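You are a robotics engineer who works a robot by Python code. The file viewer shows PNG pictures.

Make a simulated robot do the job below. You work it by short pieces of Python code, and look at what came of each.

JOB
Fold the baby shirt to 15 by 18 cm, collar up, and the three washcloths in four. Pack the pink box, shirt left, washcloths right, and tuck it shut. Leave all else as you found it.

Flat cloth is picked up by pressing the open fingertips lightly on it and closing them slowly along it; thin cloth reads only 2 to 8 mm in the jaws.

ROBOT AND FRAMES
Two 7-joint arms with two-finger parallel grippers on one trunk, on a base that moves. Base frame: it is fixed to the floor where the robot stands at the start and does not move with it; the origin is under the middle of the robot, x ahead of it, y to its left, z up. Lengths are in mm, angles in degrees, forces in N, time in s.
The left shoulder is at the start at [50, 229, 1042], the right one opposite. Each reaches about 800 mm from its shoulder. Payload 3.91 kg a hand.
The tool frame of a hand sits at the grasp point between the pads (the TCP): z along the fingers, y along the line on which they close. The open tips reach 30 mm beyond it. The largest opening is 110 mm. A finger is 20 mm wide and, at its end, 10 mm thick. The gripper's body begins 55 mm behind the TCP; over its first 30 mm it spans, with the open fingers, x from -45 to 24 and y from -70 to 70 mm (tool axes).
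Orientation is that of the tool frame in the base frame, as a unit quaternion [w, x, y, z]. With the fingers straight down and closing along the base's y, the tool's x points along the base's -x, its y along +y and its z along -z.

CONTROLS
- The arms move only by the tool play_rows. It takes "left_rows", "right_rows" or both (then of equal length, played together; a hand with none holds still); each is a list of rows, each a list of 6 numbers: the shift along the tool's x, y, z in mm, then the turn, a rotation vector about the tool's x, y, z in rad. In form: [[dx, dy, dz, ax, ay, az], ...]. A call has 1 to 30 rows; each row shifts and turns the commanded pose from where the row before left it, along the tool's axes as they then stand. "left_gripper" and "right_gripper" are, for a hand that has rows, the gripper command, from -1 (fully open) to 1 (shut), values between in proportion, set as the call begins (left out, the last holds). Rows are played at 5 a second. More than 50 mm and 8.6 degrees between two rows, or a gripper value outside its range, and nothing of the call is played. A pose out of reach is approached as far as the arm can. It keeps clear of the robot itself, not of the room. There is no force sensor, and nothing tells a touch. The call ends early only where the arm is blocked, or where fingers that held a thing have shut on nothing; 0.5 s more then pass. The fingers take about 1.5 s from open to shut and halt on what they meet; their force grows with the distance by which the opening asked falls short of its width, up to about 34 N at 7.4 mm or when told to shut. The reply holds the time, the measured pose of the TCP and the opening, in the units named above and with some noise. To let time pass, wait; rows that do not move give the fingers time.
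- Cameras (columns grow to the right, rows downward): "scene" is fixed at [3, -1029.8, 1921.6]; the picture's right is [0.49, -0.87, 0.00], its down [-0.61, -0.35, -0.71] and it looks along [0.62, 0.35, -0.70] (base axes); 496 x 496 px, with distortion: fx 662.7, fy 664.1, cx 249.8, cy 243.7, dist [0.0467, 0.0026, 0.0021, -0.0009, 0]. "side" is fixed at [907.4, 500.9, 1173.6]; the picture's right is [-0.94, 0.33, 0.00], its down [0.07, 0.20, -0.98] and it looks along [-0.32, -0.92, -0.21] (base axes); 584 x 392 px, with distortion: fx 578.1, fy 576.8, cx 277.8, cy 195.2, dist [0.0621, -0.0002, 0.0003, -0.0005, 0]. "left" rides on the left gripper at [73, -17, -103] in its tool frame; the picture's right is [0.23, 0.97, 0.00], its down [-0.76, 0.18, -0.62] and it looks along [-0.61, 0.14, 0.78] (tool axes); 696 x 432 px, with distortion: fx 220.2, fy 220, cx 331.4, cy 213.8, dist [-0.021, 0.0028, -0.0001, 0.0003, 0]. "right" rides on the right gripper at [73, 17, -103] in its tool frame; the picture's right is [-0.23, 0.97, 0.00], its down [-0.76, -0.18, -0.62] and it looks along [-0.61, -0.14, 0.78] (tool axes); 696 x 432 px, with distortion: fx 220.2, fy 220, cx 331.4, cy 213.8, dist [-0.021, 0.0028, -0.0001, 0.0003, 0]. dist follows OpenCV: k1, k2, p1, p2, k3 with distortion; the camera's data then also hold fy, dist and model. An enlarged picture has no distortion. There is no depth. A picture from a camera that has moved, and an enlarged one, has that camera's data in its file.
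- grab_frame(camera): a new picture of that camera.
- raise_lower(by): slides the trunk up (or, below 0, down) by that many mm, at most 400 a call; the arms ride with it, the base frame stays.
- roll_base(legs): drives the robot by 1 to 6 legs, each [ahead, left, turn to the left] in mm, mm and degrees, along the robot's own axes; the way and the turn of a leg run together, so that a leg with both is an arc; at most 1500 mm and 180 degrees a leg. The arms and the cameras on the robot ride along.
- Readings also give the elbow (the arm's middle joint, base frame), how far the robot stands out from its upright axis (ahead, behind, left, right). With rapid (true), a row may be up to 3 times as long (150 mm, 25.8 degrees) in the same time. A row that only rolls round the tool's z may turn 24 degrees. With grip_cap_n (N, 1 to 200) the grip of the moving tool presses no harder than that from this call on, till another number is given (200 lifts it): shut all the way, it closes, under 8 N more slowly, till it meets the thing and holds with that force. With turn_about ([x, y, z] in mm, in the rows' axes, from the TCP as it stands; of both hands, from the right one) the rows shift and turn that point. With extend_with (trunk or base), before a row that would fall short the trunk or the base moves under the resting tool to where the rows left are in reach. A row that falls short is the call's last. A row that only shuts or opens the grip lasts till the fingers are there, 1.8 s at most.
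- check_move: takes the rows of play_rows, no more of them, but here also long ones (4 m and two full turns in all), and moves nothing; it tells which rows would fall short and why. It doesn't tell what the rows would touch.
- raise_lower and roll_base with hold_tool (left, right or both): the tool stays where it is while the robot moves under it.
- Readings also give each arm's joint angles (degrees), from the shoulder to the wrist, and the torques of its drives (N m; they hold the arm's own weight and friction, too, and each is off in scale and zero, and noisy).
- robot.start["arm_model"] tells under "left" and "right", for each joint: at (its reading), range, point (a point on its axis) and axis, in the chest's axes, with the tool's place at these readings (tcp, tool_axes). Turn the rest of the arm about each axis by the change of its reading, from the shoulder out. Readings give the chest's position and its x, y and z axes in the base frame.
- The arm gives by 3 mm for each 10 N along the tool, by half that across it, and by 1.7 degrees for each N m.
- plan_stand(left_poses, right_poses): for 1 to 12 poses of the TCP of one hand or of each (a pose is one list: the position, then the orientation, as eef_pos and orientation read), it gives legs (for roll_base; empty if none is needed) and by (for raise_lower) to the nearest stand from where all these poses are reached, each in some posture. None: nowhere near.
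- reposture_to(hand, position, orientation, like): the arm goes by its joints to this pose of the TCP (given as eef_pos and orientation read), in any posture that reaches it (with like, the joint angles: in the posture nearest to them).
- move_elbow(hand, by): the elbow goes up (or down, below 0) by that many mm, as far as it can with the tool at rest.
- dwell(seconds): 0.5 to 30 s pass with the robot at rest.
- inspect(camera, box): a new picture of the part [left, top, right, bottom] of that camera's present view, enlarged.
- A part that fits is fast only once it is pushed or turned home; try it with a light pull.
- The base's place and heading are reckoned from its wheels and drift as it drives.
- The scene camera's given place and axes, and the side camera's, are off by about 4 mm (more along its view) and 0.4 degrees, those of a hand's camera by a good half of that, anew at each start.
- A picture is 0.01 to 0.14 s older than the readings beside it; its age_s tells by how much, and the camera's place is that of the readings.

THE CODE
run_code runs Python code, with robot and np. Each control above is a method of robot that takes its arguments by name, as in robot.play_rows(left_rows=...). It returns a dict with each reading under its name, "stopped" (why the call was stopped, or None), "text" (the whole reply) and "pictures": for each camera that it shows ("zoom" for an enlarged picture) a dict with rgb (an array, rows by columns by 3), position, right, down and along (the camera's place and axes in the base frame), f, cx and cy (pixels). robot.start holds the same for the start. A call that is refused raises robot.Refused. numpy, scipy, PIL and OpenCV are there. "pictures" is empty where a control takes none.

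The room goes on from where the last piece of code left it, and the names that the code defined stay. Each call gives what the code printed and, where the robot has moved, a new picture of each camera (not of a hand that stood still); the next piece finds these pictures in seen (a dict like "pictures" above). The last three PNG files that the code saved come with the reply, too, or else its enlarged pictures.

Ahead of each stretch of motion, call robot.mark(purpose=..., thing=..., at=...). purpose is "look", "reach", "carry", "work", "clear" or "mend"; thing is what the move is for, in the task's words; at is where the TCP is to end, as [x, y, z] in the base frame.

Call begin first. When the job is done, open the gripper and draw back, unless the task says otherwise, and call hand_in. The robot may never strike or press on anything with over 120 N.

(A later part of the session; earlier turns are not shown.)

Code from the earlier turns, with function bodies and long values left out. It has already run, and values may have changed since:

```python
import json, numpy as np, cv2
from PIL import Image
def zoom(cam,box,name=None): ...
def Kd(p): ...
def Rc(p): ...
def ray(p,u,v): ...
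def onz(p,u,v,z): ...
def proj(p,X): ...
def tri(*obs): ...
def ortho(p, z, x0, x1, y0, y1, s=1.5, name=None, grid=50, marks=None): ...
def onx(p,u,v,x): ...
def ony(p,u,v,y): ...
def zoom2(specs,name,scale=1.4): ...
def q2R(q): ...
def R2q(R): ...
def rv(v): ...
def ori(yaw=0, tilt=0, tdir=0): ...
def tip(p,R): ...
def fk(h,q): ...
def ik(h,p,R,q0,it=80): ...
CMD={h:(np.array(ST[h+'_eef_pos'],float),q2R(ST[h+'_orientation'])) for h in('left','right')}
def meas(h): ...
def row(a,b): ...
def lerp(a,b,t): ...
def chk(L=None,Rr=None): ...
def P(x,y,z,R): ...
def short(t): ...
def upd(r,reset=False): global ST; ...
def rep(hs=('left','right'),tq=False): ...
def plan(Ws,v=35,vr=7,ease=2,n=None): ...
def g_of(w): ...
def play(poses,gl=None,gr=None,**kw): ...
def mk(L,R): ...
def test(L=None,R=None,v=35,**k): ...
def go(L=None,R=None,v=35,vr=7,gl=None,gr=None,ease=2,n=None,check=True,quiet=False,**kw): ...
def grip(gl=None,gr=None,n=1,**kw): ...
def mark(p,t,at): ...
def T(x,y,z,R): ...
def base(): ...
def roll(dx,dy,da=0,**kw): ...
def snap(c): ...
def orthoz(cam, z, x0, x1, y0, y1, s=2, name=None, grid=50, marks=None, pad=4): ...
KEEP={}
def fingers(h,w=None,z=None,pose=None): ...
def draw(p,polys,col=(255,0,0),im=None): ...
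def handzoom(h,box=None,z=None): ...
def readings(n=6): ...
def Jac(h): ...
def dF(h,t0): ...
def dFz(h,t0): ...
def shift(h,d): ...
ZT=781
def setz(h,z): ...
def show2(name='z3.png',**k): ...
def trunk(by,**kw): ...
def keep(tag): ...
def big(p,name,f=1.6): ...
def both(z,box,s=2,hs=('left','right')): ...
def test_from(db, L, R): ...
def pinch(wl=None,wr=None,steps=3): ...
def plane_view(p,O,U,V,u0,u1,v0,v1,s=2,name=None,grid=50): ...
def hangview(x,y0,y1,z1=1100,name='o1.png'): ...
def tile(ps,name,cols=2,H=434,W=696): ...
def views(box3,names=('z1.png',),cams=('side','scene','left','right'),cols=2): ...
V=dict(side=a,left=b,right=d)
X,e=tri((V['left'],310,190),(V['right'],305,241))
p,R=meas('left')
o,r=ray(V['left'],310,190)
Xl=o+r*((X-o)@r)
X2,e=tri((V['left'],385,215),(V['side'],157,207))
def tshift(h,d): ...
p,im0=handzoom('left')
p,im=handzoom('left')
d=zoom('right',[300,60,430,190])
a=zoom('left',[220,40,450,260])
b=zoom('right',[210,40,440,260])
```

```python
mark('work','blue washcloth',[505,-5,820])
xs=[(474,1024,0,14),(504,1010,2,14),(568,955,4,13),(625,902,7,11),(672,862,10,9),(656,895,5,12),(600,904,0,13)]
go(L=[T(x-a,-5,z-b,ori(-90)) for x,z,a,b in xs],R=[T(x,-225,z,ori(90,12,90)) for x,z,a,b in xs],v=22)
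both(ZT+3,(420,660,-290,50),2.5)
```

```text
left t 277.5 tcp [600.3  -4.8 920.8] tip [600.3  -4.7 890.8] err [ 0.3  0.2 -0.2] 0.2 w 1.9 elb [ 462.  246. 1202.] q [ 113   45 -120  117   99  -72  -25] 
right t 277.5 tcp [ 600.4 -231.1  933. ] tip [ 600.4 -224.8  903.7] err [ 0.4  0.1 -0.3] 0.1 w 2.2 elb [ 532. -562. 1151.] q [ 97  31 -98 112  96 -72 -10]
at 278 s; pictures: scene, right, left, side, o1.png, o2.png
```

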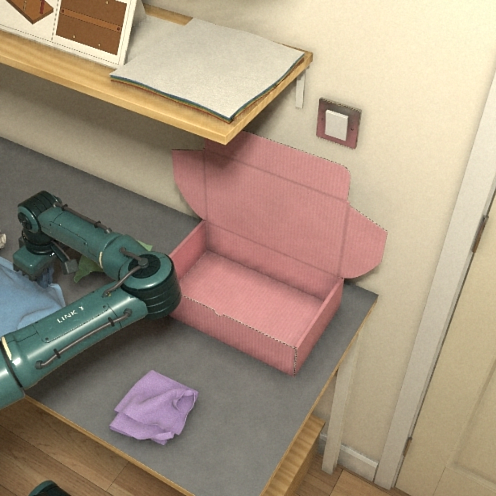

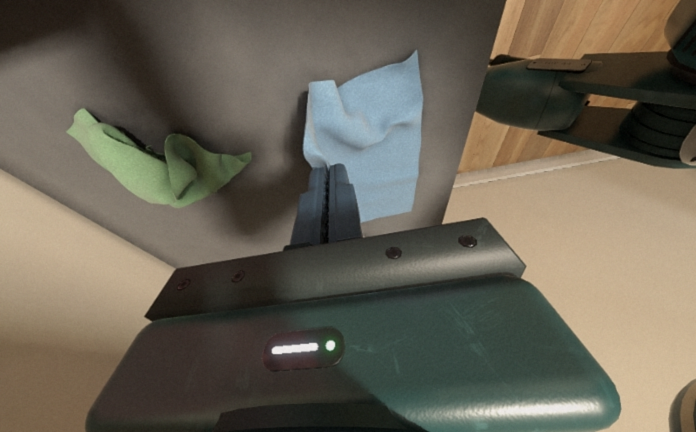

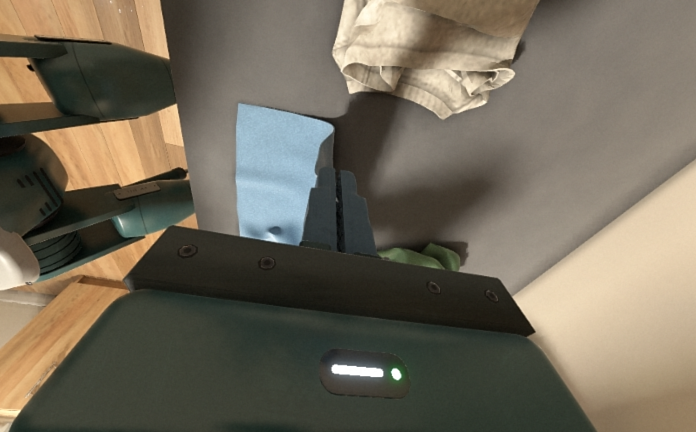

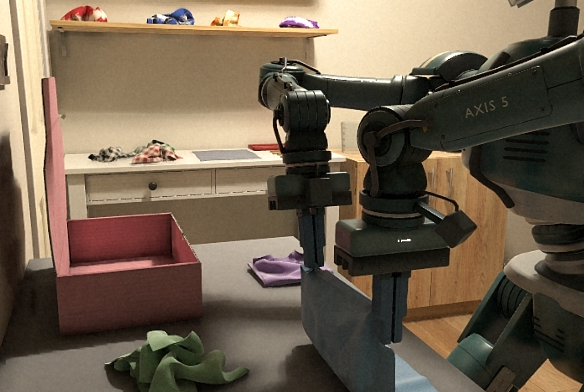

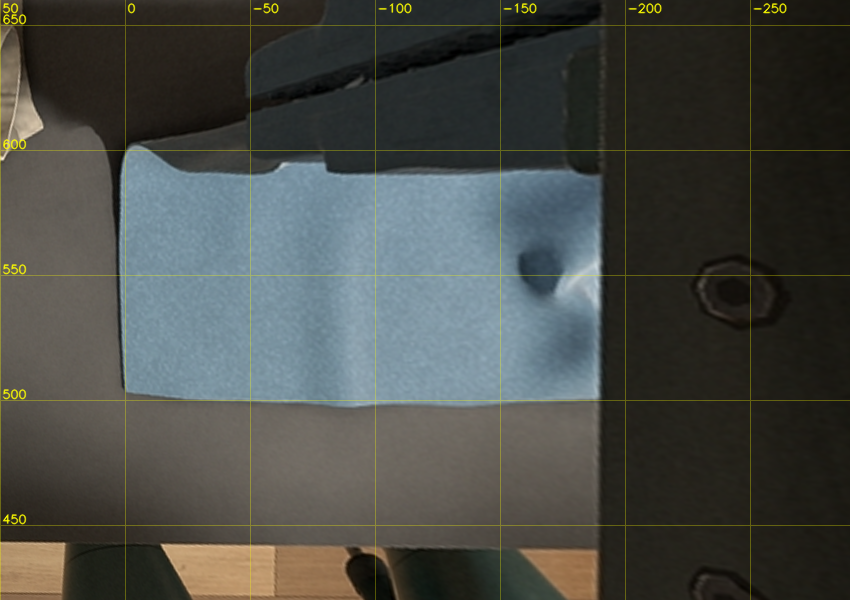

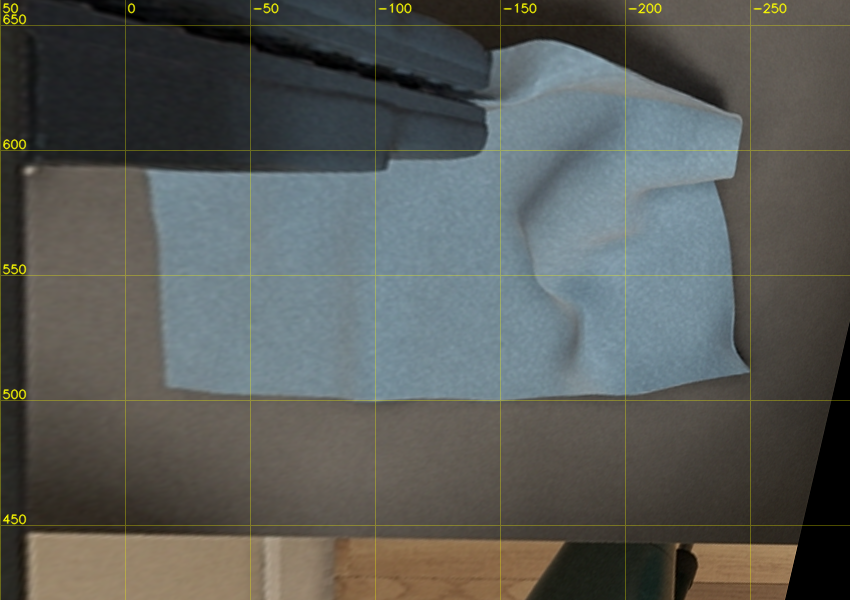

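```python
import inspect as _i
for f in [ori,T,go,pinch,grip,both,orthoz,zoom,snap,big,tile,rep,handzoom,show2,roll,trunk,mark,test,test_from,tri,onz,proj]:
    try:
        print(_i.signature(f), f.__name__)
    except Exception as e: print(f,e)
rep()
print(CMD)
p=zoom('side',[150,130,480,352]); big(p,'a.png',1)
```

```text
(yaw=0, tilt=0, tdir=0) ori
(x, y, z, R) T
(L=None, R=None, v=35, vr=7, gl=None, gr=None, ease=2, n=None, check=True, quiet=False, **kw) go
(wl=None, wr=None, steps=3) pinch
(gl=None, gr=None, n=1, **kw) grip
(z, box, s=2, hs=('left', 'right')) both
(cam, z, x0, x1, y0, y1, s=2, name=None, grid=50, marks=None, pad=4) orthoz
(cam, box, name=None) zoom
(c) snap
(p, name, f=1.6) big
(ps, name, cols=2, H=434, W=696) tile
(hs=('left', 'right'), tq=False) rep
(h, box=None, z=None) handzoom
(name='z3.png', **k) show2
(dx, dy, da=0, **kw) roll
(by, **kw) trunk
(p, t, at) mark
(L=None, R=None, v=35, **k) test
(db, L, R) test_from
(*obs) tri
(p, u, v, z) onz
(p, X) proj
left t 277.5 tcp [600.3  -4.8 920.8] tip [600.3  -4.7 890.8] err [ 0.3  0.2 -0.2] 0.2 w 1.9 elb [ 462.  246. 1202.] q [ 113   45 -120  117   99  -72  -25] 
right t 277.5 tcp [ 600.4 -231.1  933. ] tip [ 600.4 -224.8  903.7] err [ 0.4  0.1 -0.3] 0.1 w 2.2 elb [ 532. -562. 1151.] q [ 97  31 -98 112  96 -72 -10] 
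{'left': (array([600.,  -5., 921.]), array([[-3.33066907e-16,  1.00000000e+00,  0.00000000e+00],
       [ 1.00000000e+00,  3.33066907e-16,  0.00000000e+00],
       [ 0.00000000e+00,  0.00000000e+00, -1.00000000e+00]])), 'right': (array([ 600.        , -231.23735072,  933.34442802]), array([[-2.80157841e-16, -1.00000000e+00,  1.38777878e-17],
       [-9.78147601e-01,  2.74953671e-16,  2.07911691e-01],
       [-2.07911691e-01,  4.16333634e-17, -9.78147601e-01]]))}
at 278 s; pictures: a.png
```

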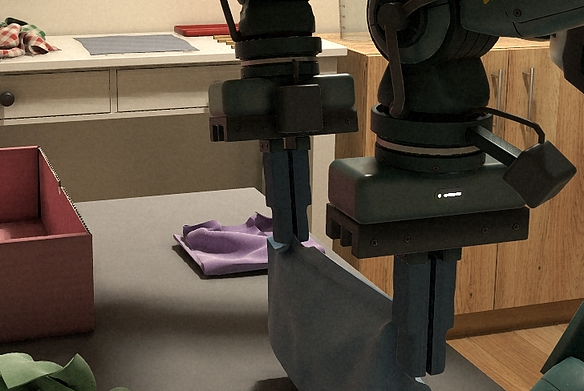

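```python
ps=[snap(c) for c in ['scene','side','left','right']]
tile(ps,'a.png')
both(783,(430,760,-320,60),2)
p=zoom('side',[230,230,500,392]); big(p,'b.png',1.3)
```

```text
at 278 s; pictures: o1.png, o2.png, b.png
```

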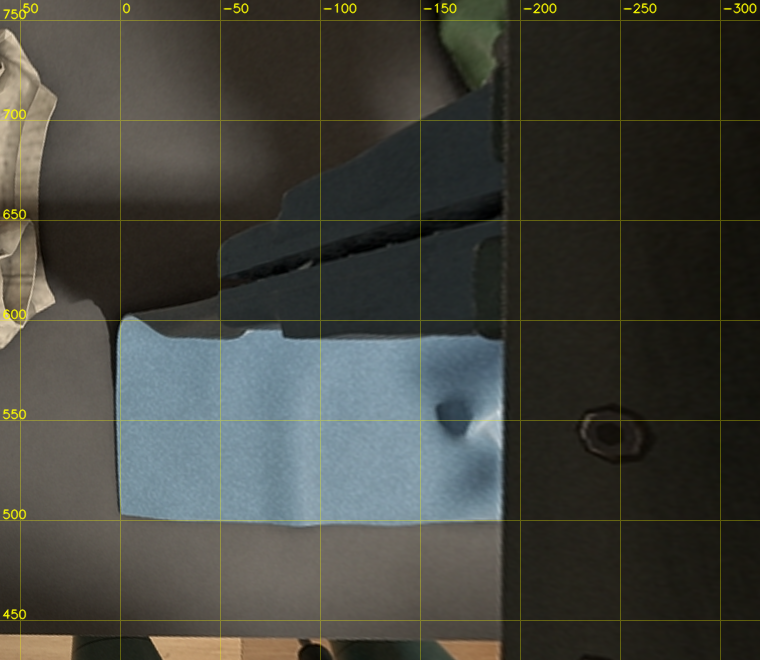

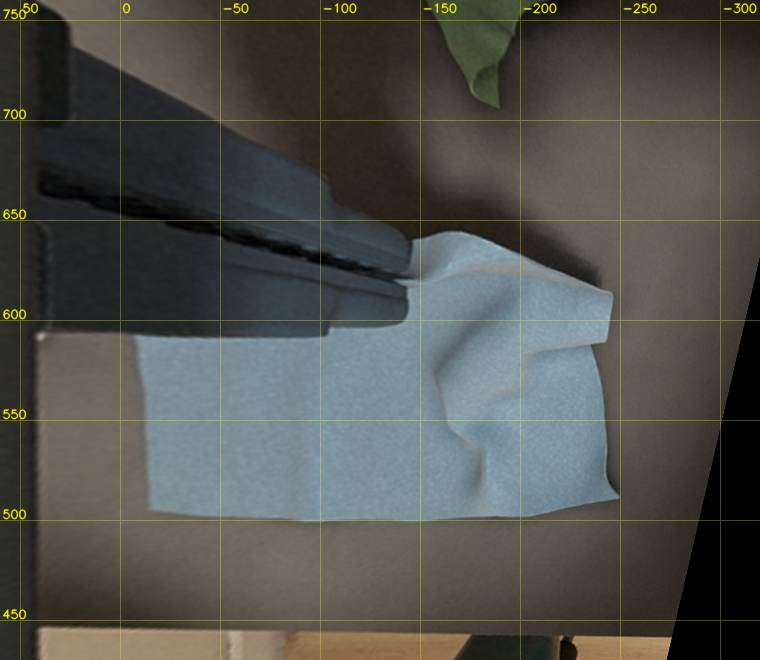

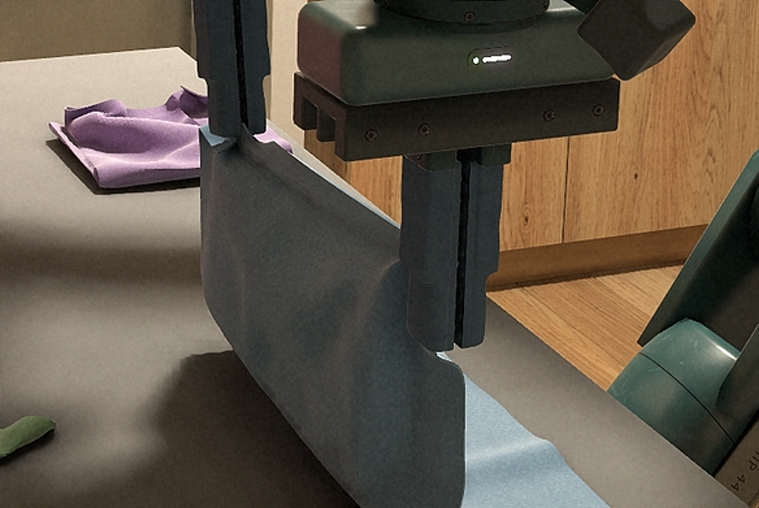

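```python
tile(ps,'a.png')
p=ps[3]
print([proj(p,np.array(X)) for X in [(500,-250,783),(640,-250,783),(500,-100,783),(640,-100,783)]])
pz=zoom('right',[200,60,480,280]); big(pz,'b.png',1.4)
pl=ps[2]
print([proj(pl,np.array(X)) for X in [(500,-250,783),(640,-250,783),(500,-100,783),(640,-100,783)]])
```

```text
[array([[429.02549778,  46.12311386]]), array([[281.4698811 ,  85.92921425]]), array([[417.45113977, 172.47887876]]), array([[320.88603486, 191.50202806]])]
[array([[240.81594487, 260.48355156]]), array([[322.24919671, 272.18535103]]), array([[237.89368869, 185.56039559]]), array([[344.42306541, 205.51191185]])]
at 278 s; pictures: a.png, b.png
```

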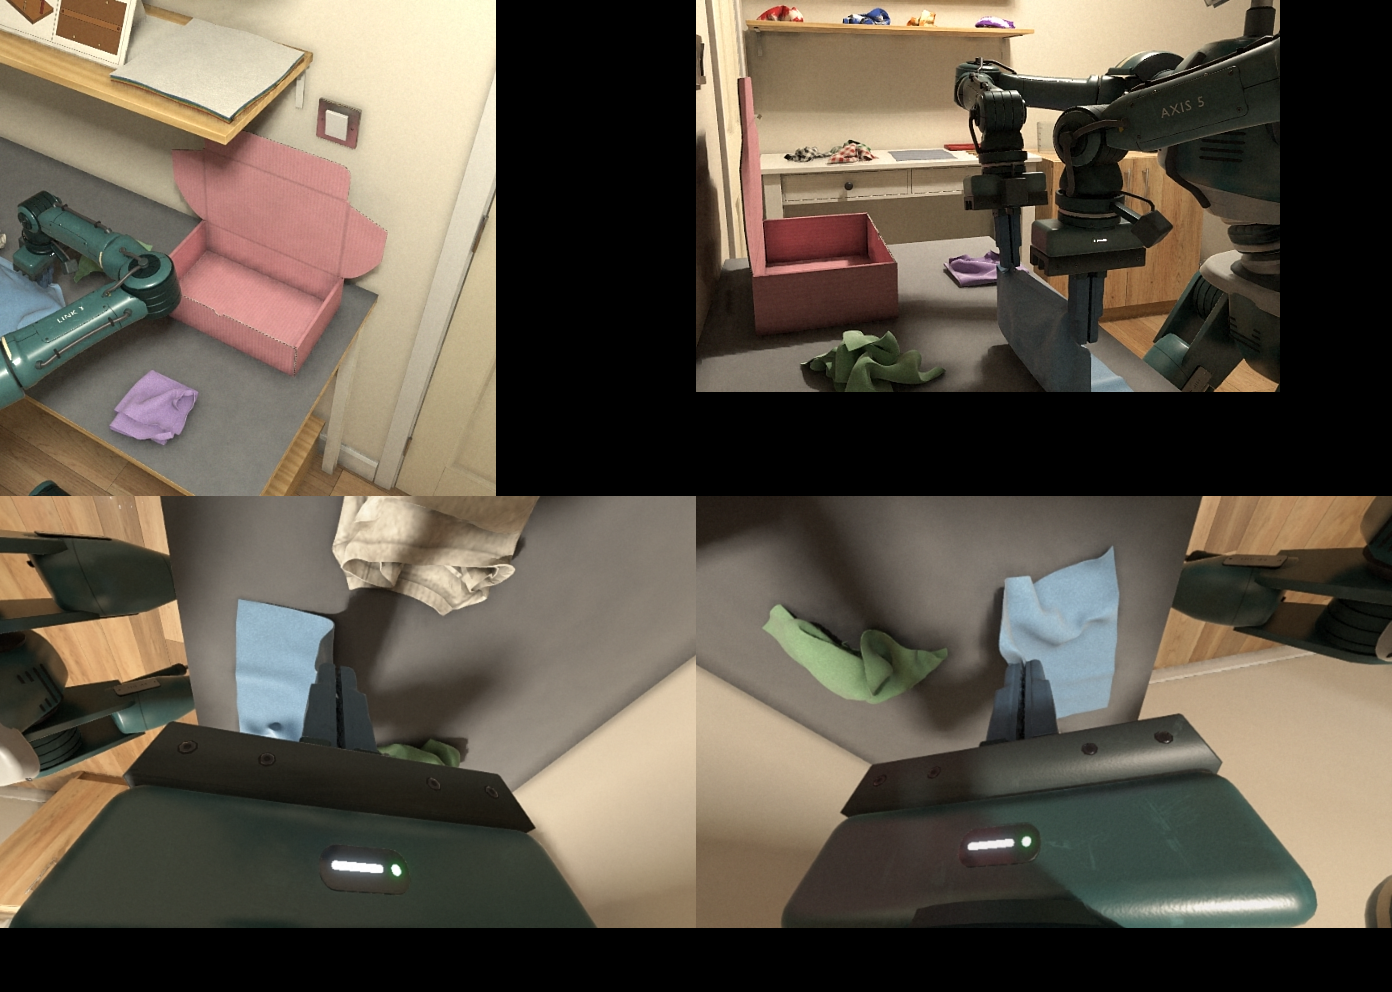

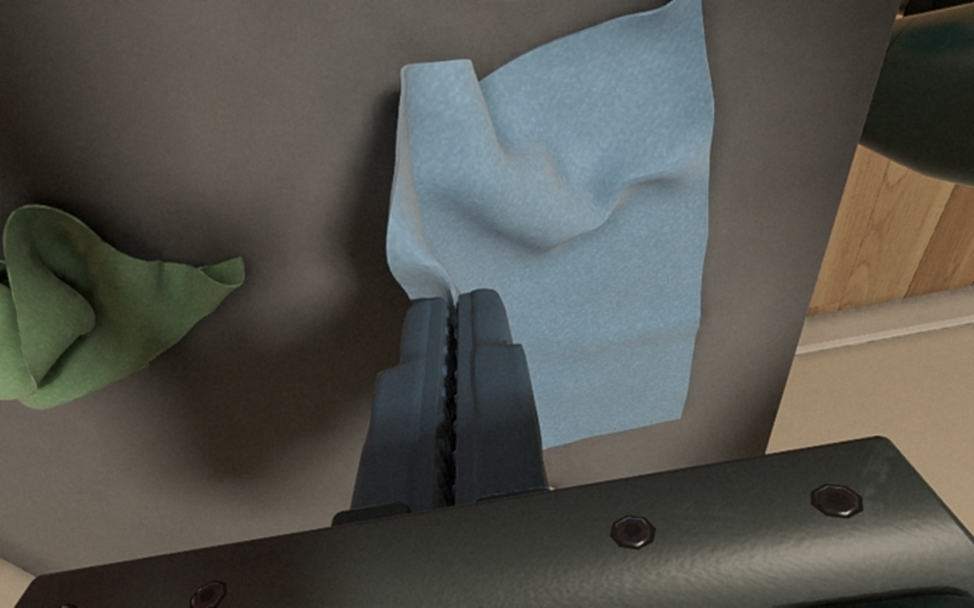

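```python
RL=ori(-90); RR=ori(90,12,90)
mark('work','blue washcloth',[675,-5,915])
go(L=[T(612,-5,945,RL),T(650,-5,930,RL),T(680,-5,885,RL)],R=[T(612,-226,958,RR),T(652,-226,943,RR),T(684,-226,898,RR)],v=30)
both(783,(430,760,-320,60),2)
p=zoom('side',[200,200,500,392]); big(p,'b.png',1.3)
```

```text
left t 279.6 tcp [680.   -5.5 915.1] tip [680.   -5.4 885.1] err [ 0.  -0.5  0.1] 0.2 w 1.9 elb [ 494.  213. 1191.] q [ 108   38 -117   97  102  -73  -36] 
right t 279.6 tcp [ 684.6 -232.5  927.4] tip [ 684.6 -226.3  898.1] err [ 0.6 -0.3  0.1] 0.0 w 2.2 elb [ 544. -537. 1137.] q [ 93  26 -96  91  98 -74 -25]
at 280 s; pictures: scene, right, left, side, o1.png, o2.png, b.png
```

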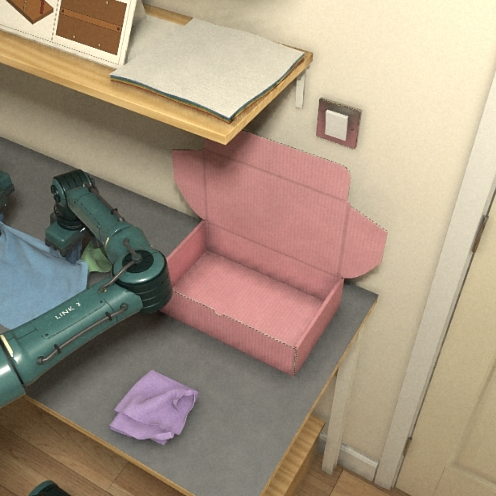

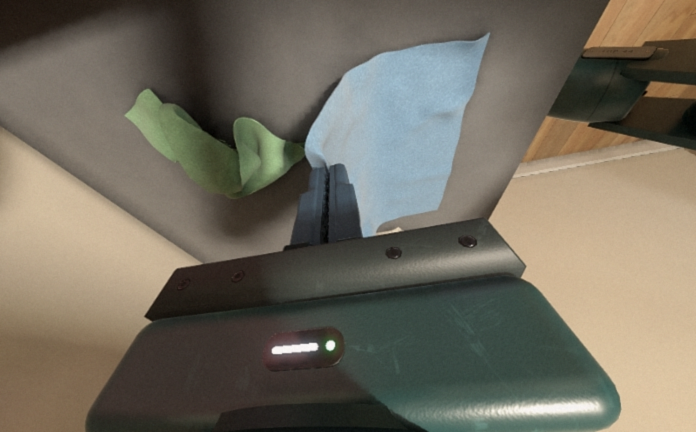

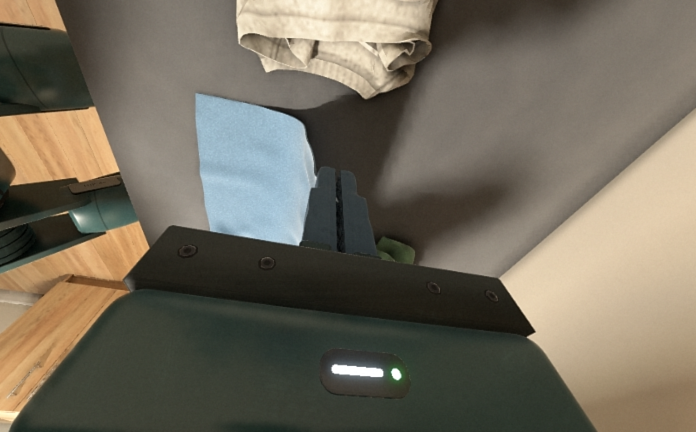

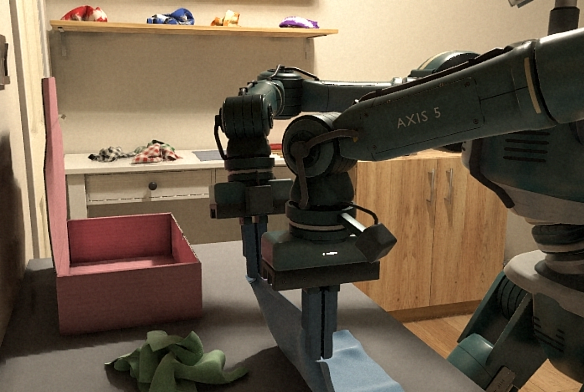

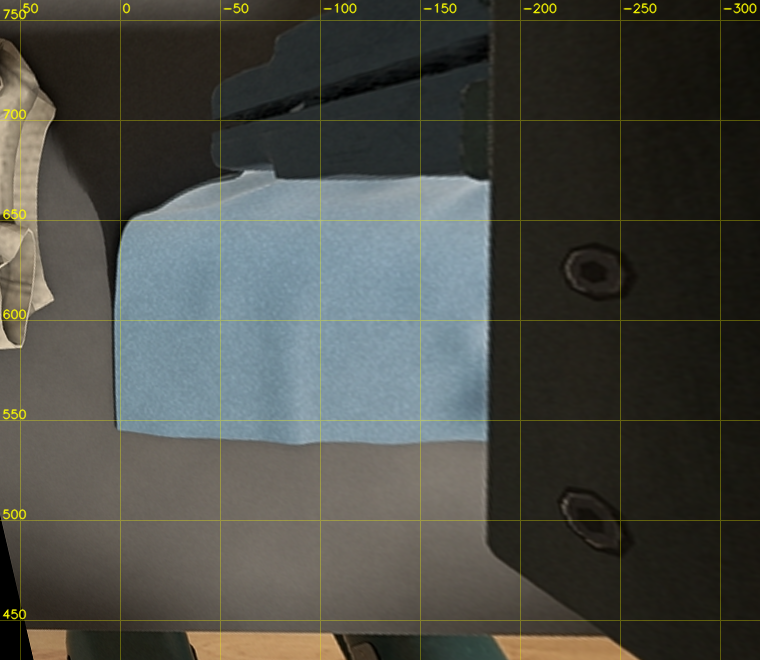

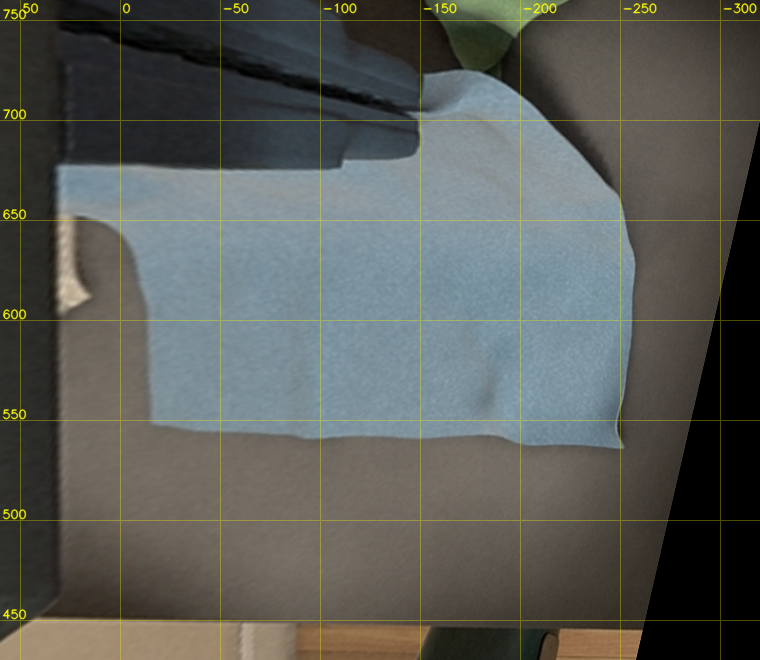

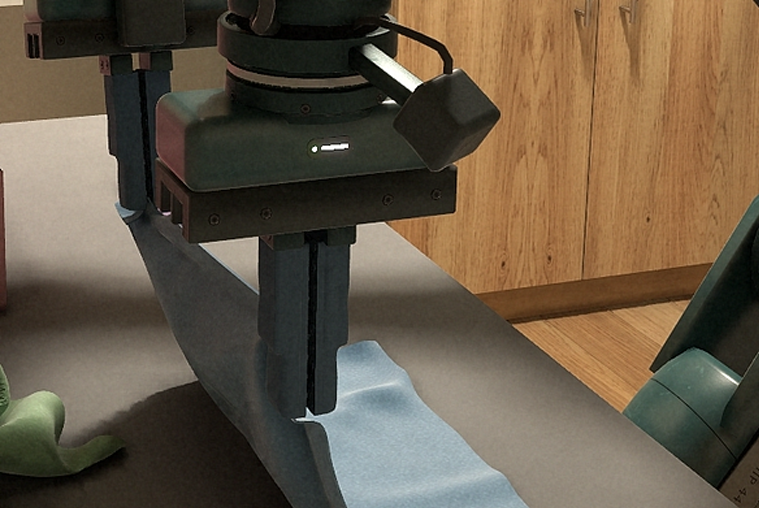

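```python
mark('work','blue washcloth',[570,-5,835])
go(L=[T(655,-5,882,RL),T(612,-5,866,RL),T(583,-5,835,RL),T(571,-5,806,RL)],R=[T(655,-226,894,RR),T(604,-226,877,RR),T(571,-226,841,RR),T(557,-226,808,RR)],v=28)
both(785,(480,740,-300,50),2.4)
p=zoom('side',[260,260,480,392]); big(p,'b.png',1.3)
```

```text
left t 281.9 tcp [571.2  -5.  835.5] tip [571.2  -4.9 805.5] err [ 0.2  0.  -0.5] 0.2 w 1.9 elb [ 476.  242. 1167.] q [ 104   44 -126  120   86  -62  -17] 
right t 281.9 tcp [ 557.1 -231.3  837.6] tip [ 557.1 -225.1  808.3] err [0.1 0.9 0.3] 0.1 w 2.2 elb [ 534. -560. 1103.] q [  88   31 -107  118   80  -63    0]
at 282 s; pictures: scene, right, left, side, o1.png, o2.png, b.png
```

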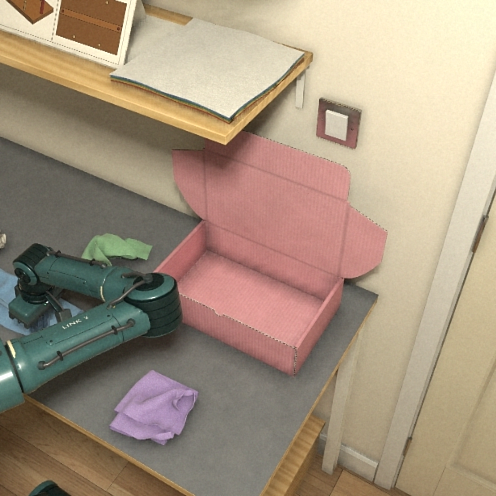

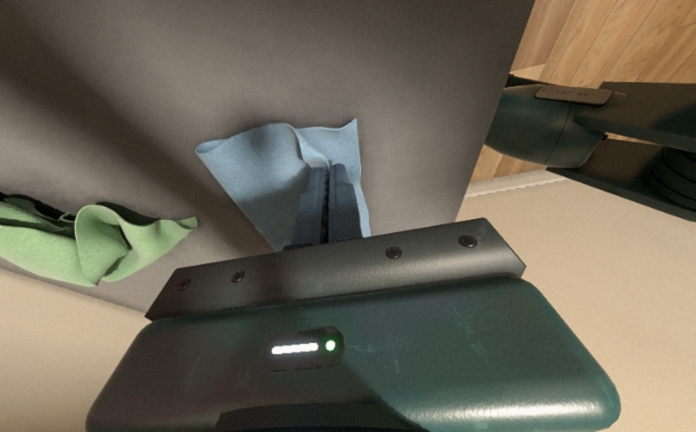

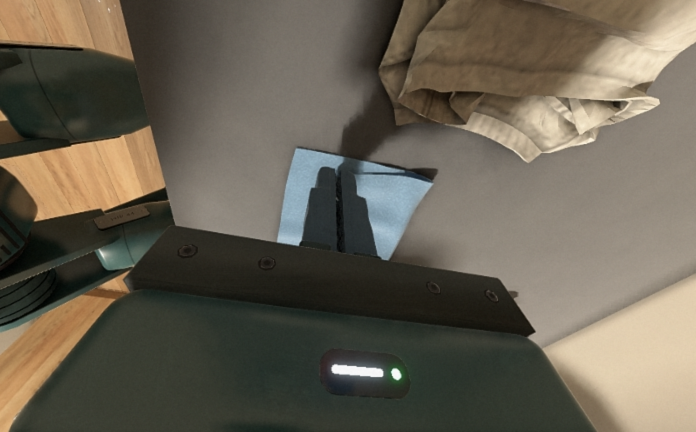

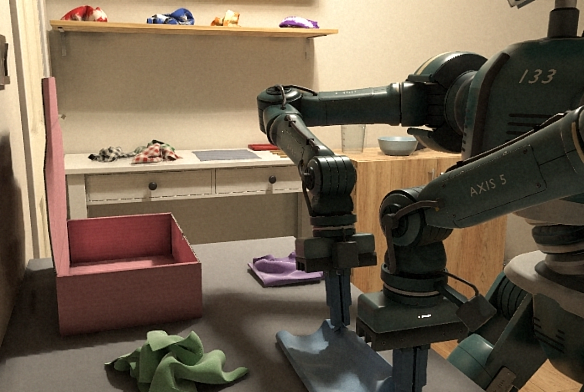

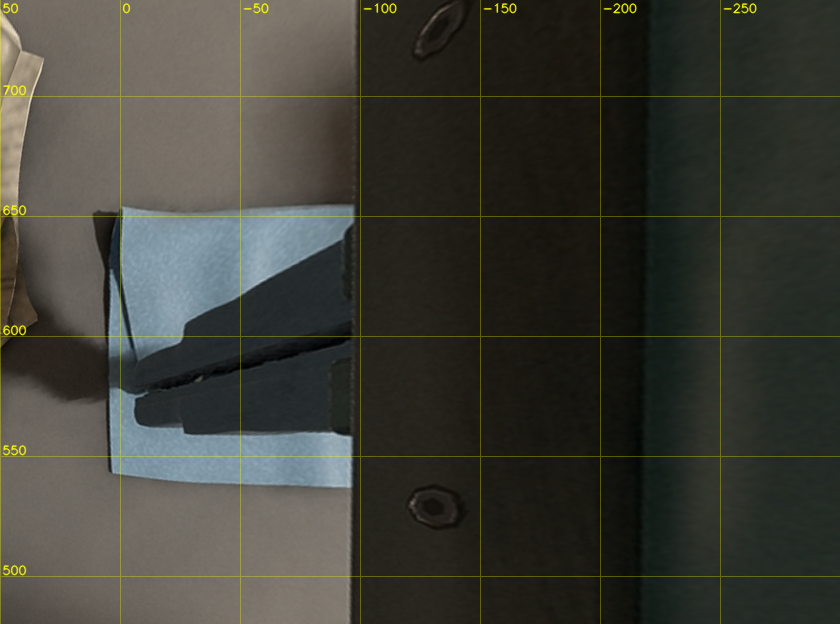

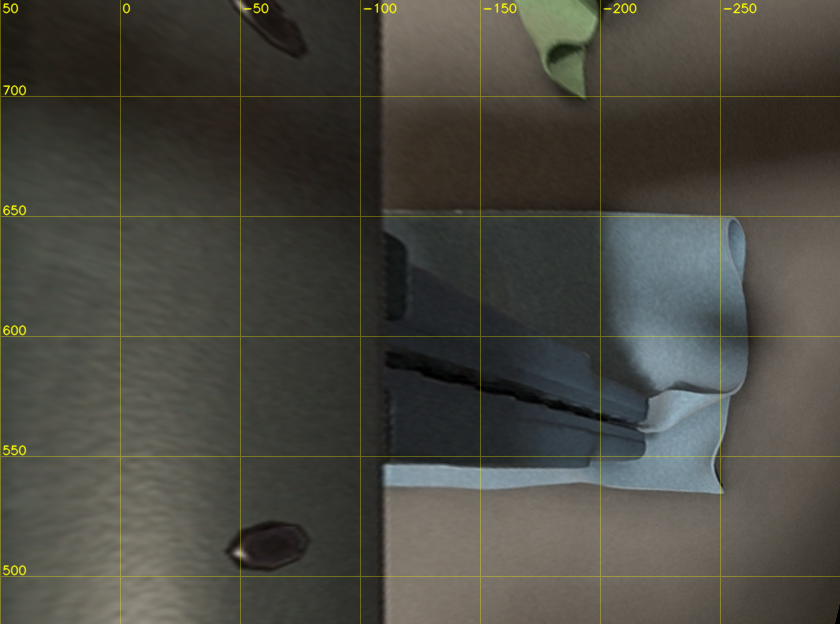

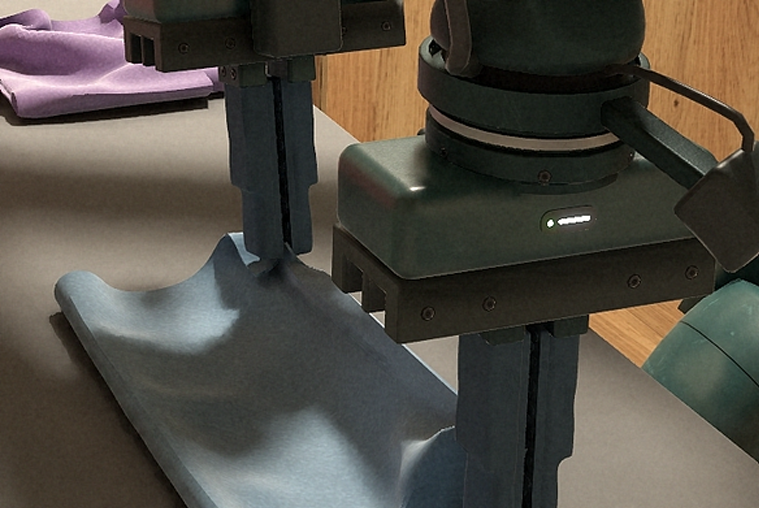

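```python
mark('work','blue washcloth',[567,-3,818])
go(L=[T(567,-3,788,RL)],R=[T(552,-226,789,RR)],v=15,quiet=True)
mark('clear','blue washcloth',[560,-10,890])
grip(22,22,n=2)
go(L=[T(564,-3,812,RL),T(575,-20,865,ori(-100))],R=[T(548,-226,813,RR),T(535,-240,865,ori(70,6,90))],v=30)
both(787,(480,740,-300,50),2.4)
p=zoom('side',[240,260,460,392]); big(p,'b.png',1.3)
```

```text
left t 289.7 tcp [575.5 -19.2 895.6] tip [575.7 -19.1 865.6] err [0.5 0.8 0.6] 0.4 w 21.9 elb [ 470.  244. 1186.] q [ 108   45 -118  122   93  -70  -28] 
right t 289.7 tcp [ 535.5 -243.1  895.5] tip [ 535.4 -239.9  865.7] err [0.5 0.  0.7] 0.3 w 22.2 elb [ 535. -559. 1136.] q [  94   30 -101  123   87  -74   24]
at 290 s; pictures: scene, right, left, side, o1.png, o2.png, b.png
```

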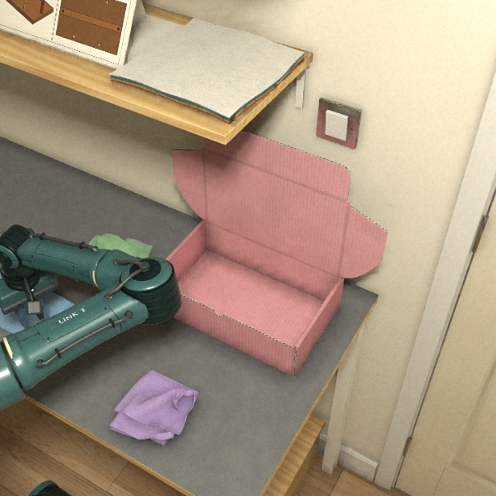

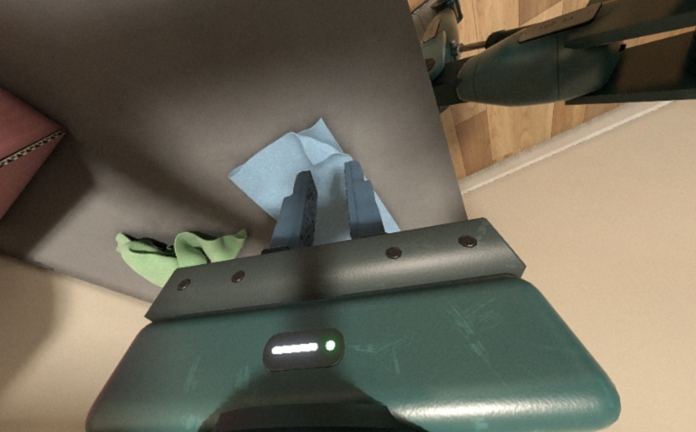

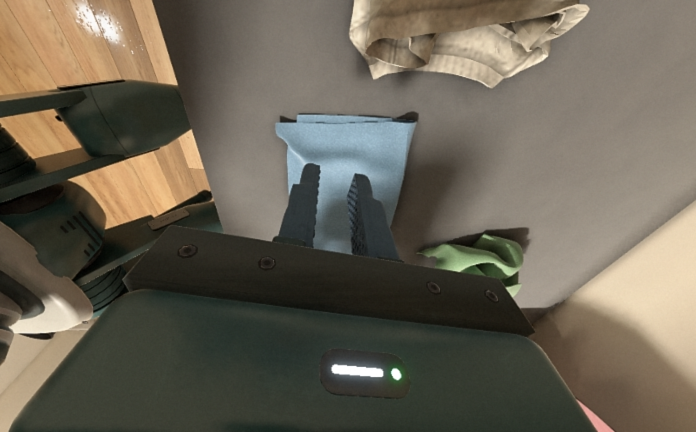

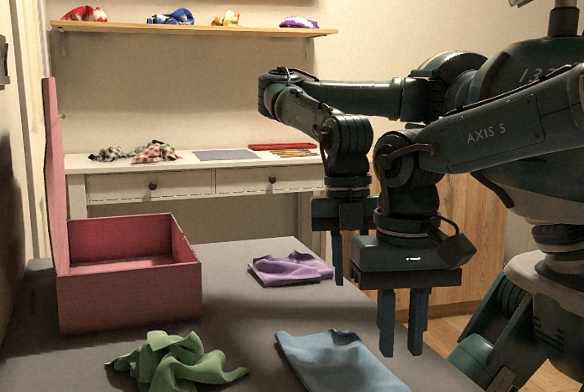

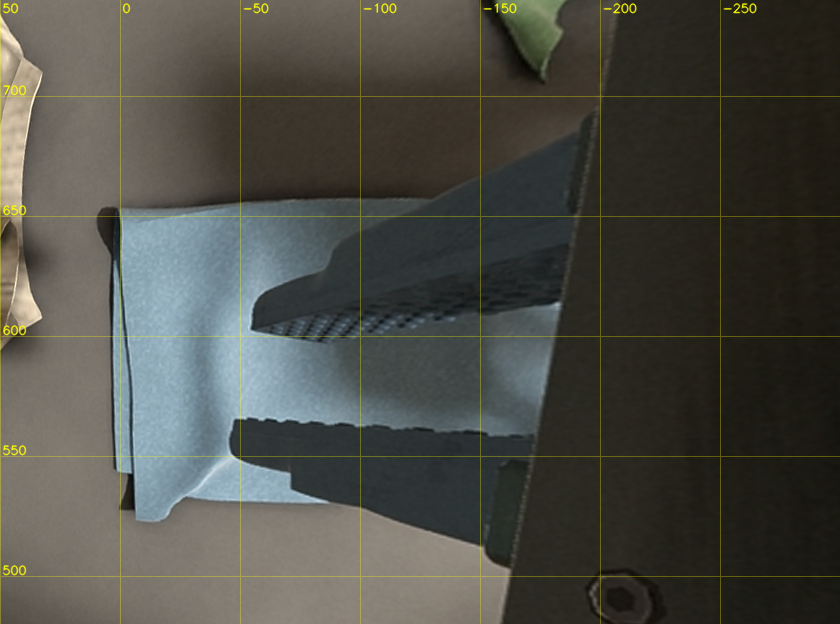

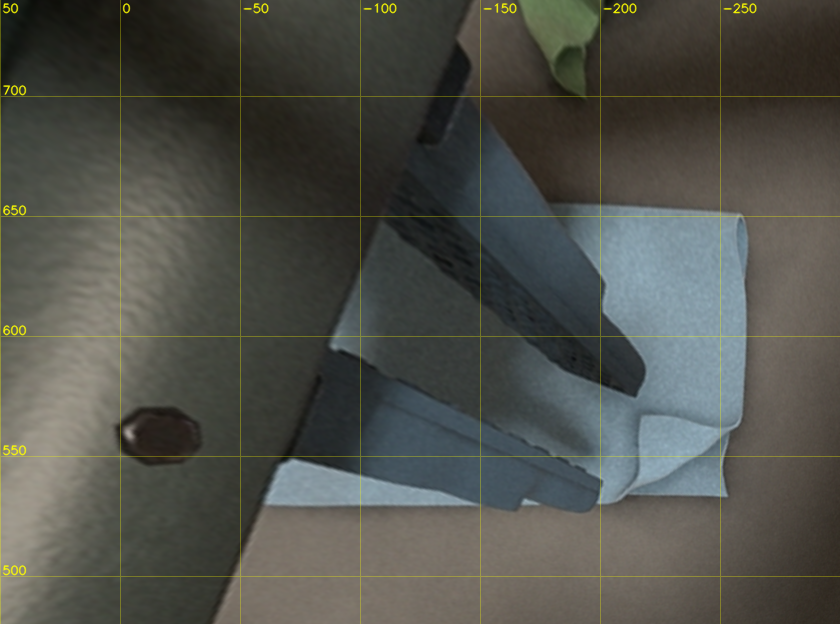

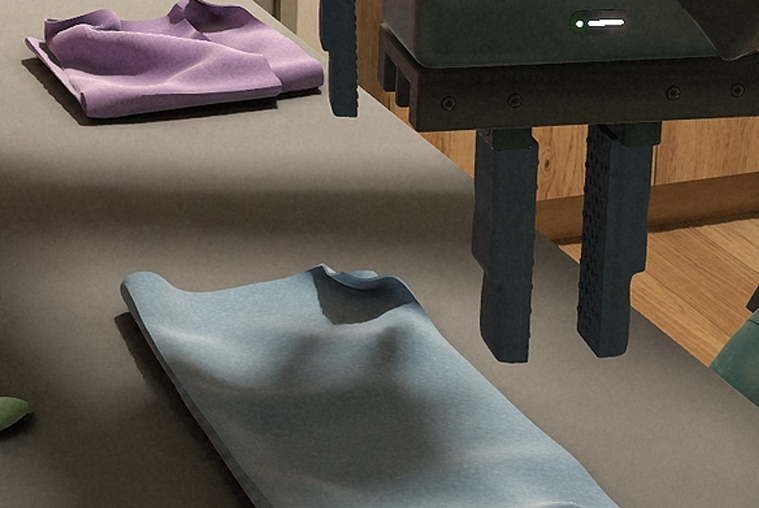

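```python
pr=zoom('right',[250,100,370,200]); ps_=zoom('side',[310,320,380,367])
tile([pr,ps_],'a.png')
KEEP['dog']=(pr,ps_)
print(pr['rgb'].shape, ps_['rgb'].shape)
```

```text
(434, 696, 3) (391, 584, 3)
at 290 s; pictures: a.png
```

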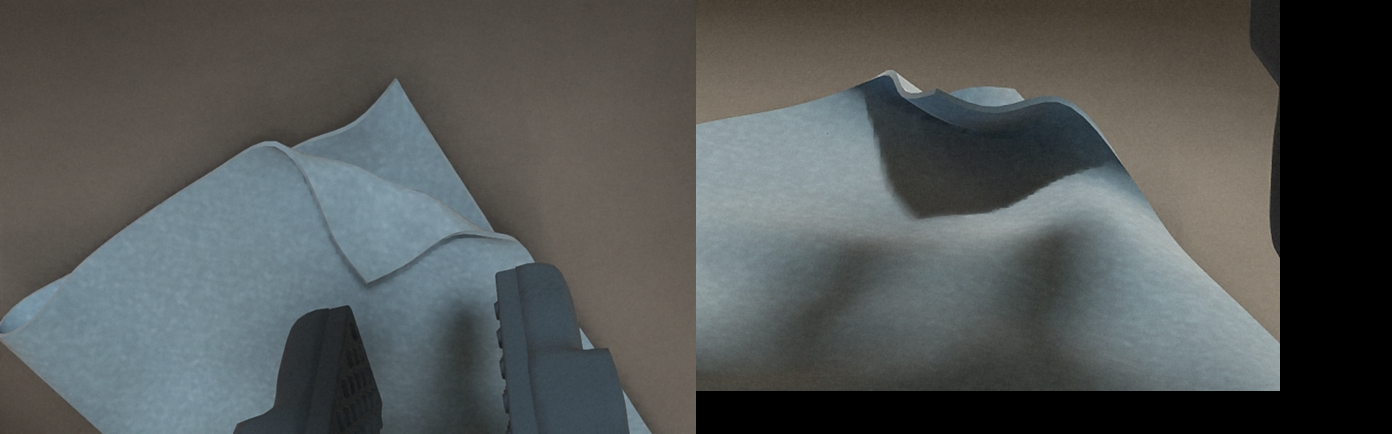

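```python
print(tri((pr,367,283),(ps_,240,90)))
print(tri((pr,270,143),(ps_,192,71)))
print(tri((pr,500,235),(ps_,365,100)))
print(onz(pr,396,79,783), onz(pr,396,79,790))
pr2=zoom('right',[205,140,285,215]); ps2=zoom('side',[265,318,315,352]); tile([pr2,ps2],'a.png')
rep()
```

```text
(array([ 560.5, -222.6,  800.2]), [1.8, 1.8])
(array([ 557.9, -255.8,  789.8]), [5.1, 5.1])
(array([ 534. , -215.8,  796.9]), [2.8, 2.8])
[ 533.77586081 -251.58611028  783.        ] [ 532.48684438 -253.75644247  790.        ]
left t 289.7 tcp [575.5 -19.2 895.6] tip [575.7 -19.1 865.6] err [0.5 0.8 0.6] 0.4 w 21.9 elb [ 470.  244. 1186.] q [ 108   45 -118  122   93  -70  -28] 
right t 289.7 tcp [ 535.5 -243.1  895.5] tip [ 535.4 -239.9  865.7] err [0.5 0.  0.7] 0.3 w 22.2 elb [ 535. -559. 1136.] q [  94   30 -101  123   87  -74   24]
at 290 s; pictures: a.png
```

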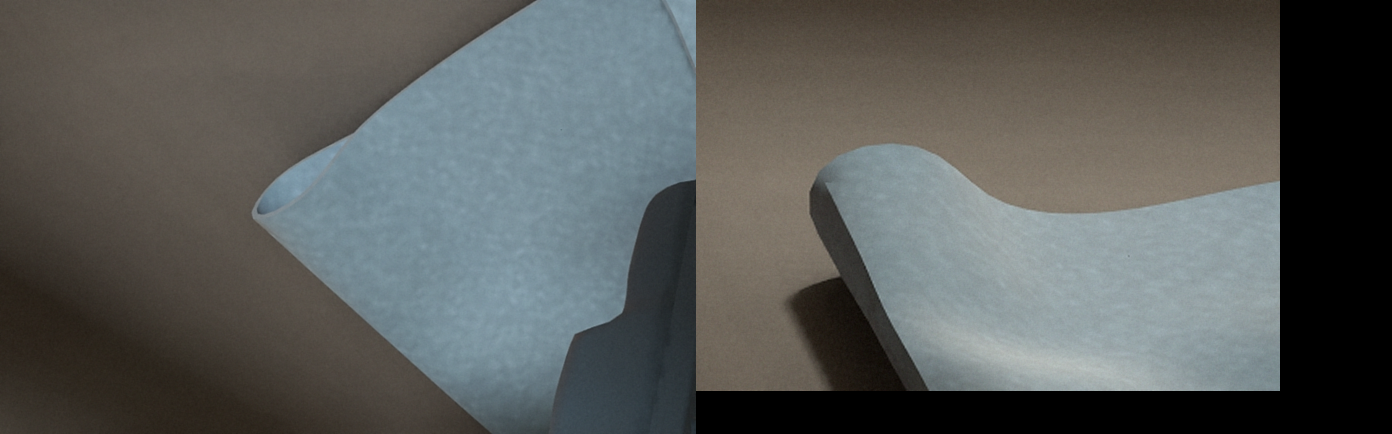

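```python
RN=ori(-45); RF=ori(-179,22,180)
print(test(L=[T(610,-10,885,ori(-140,11,180)),T(635,-10,890,RF),T(641,-250,830,RF),T(641,-250,782,RF)],R=[T(565,-215,860,ori(10)),T(588,-196,825,RN),T(535,-243,800,RN),T(535,-243,780,RN)]))
mark('reach','blue washcloth',[588,-196,835])
go(L=[T(610,-10,885,ori(-140,11,180)),T(635,-10,890,RF)],R=[T(565,-215,860,ori(10)),T(588,-196,812,RN)],gl=36,gr=44,vr=12)
both(795,(490,680,-290,-120),4,hs=('right',))
p=zoom('side',[270,290,410,384]); big(p,'b.png',1.3)
```

```text
every row is in reach
left t 293.4 tcp [646.2  -9.9 918.1] tip [635.1  -9.8 890.2] err [-0.   0.1  0.3] 0.3 w 35.9 elb [ 510.  199. 1156.] q [  99   35 -108   87  115  -92 -131] 
right t 293.4 tcp [ 587.7 -195.6  842.1] tip [ 587.6 -195.6  812.1] err [-0.3  0.4  0.1] 0.1 w 44.2 elb [ 560. -485. 1106.] q [  88   16 -104  103   85  -76  133]
at 293 s; pictures: scene, right, left, side, o1.png, b.png
```

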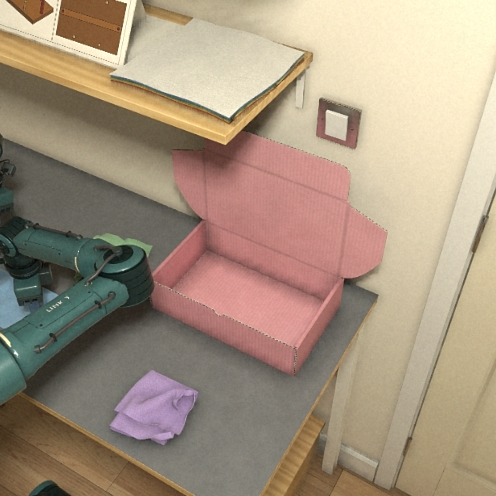

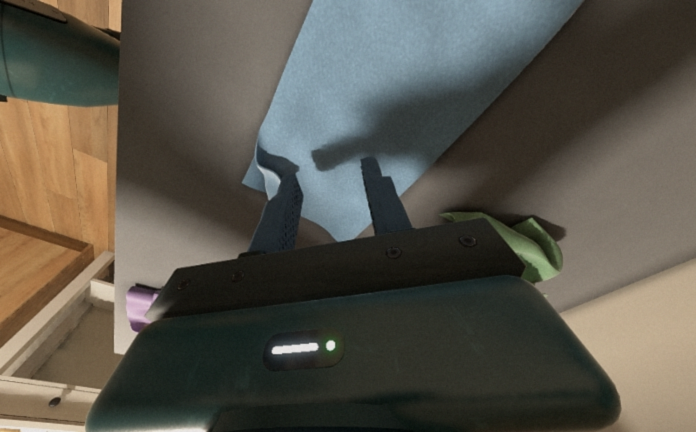

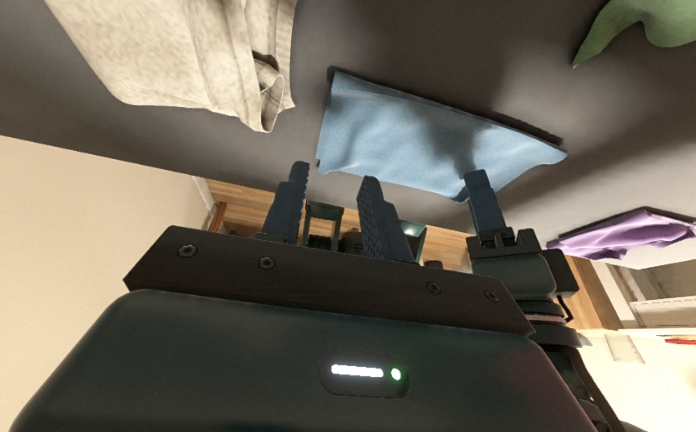

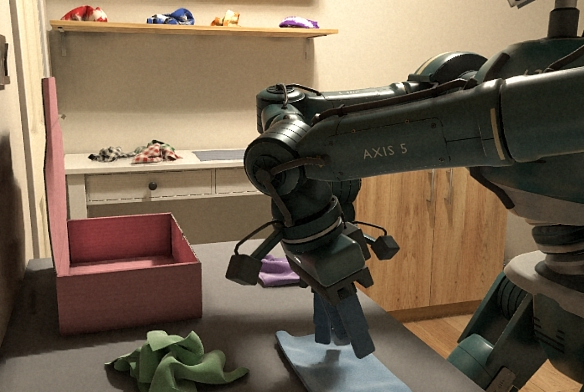

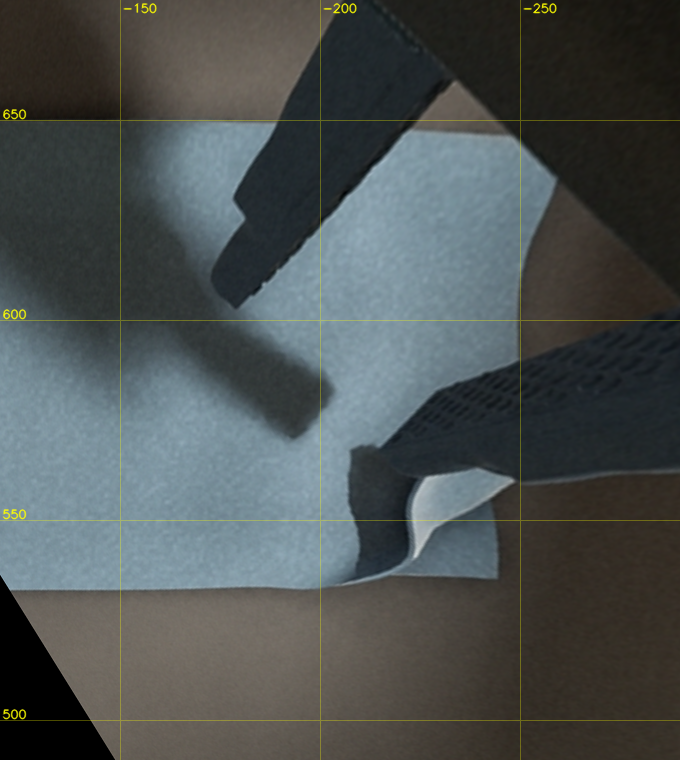

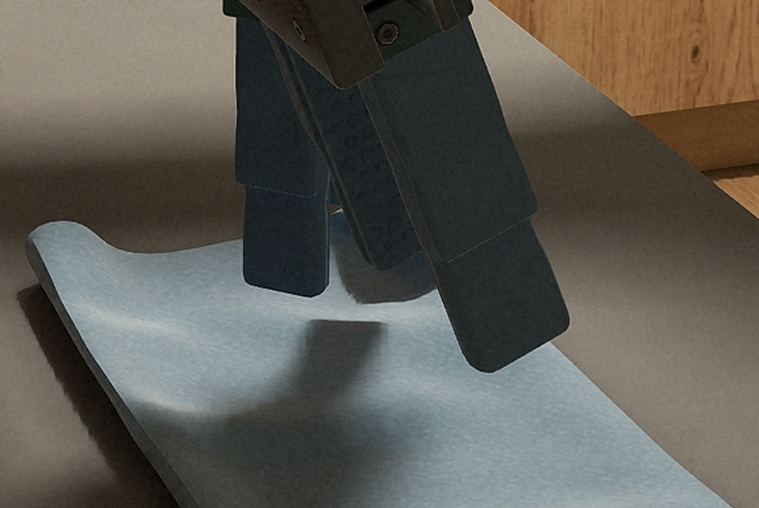

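```python
mark('work','blue washcloth',[530,-244,821])
go(R=[T(588,-196,793,RN),T(582,-201,790,RN),T(530,-244,790,RN)],v=14)
both(786,(490,680,-290,-120),4,hs=('right',))
p=zoom('side',[270,290,410,384]); big(p,'b.png',1.3)
```

```text
right t 295.5 tcp [ 529.8 -244.4  820.5] tip [ 529.7 -244.4  790.5] err [-0.2 -0.4  0.5] 0.3 w 44.2 elb [ 546. -531. 1099.] q [  87   25 -109  119   77  -74  142]
at 295 s; pictures: scene, right, side, o1.png, b.png
```

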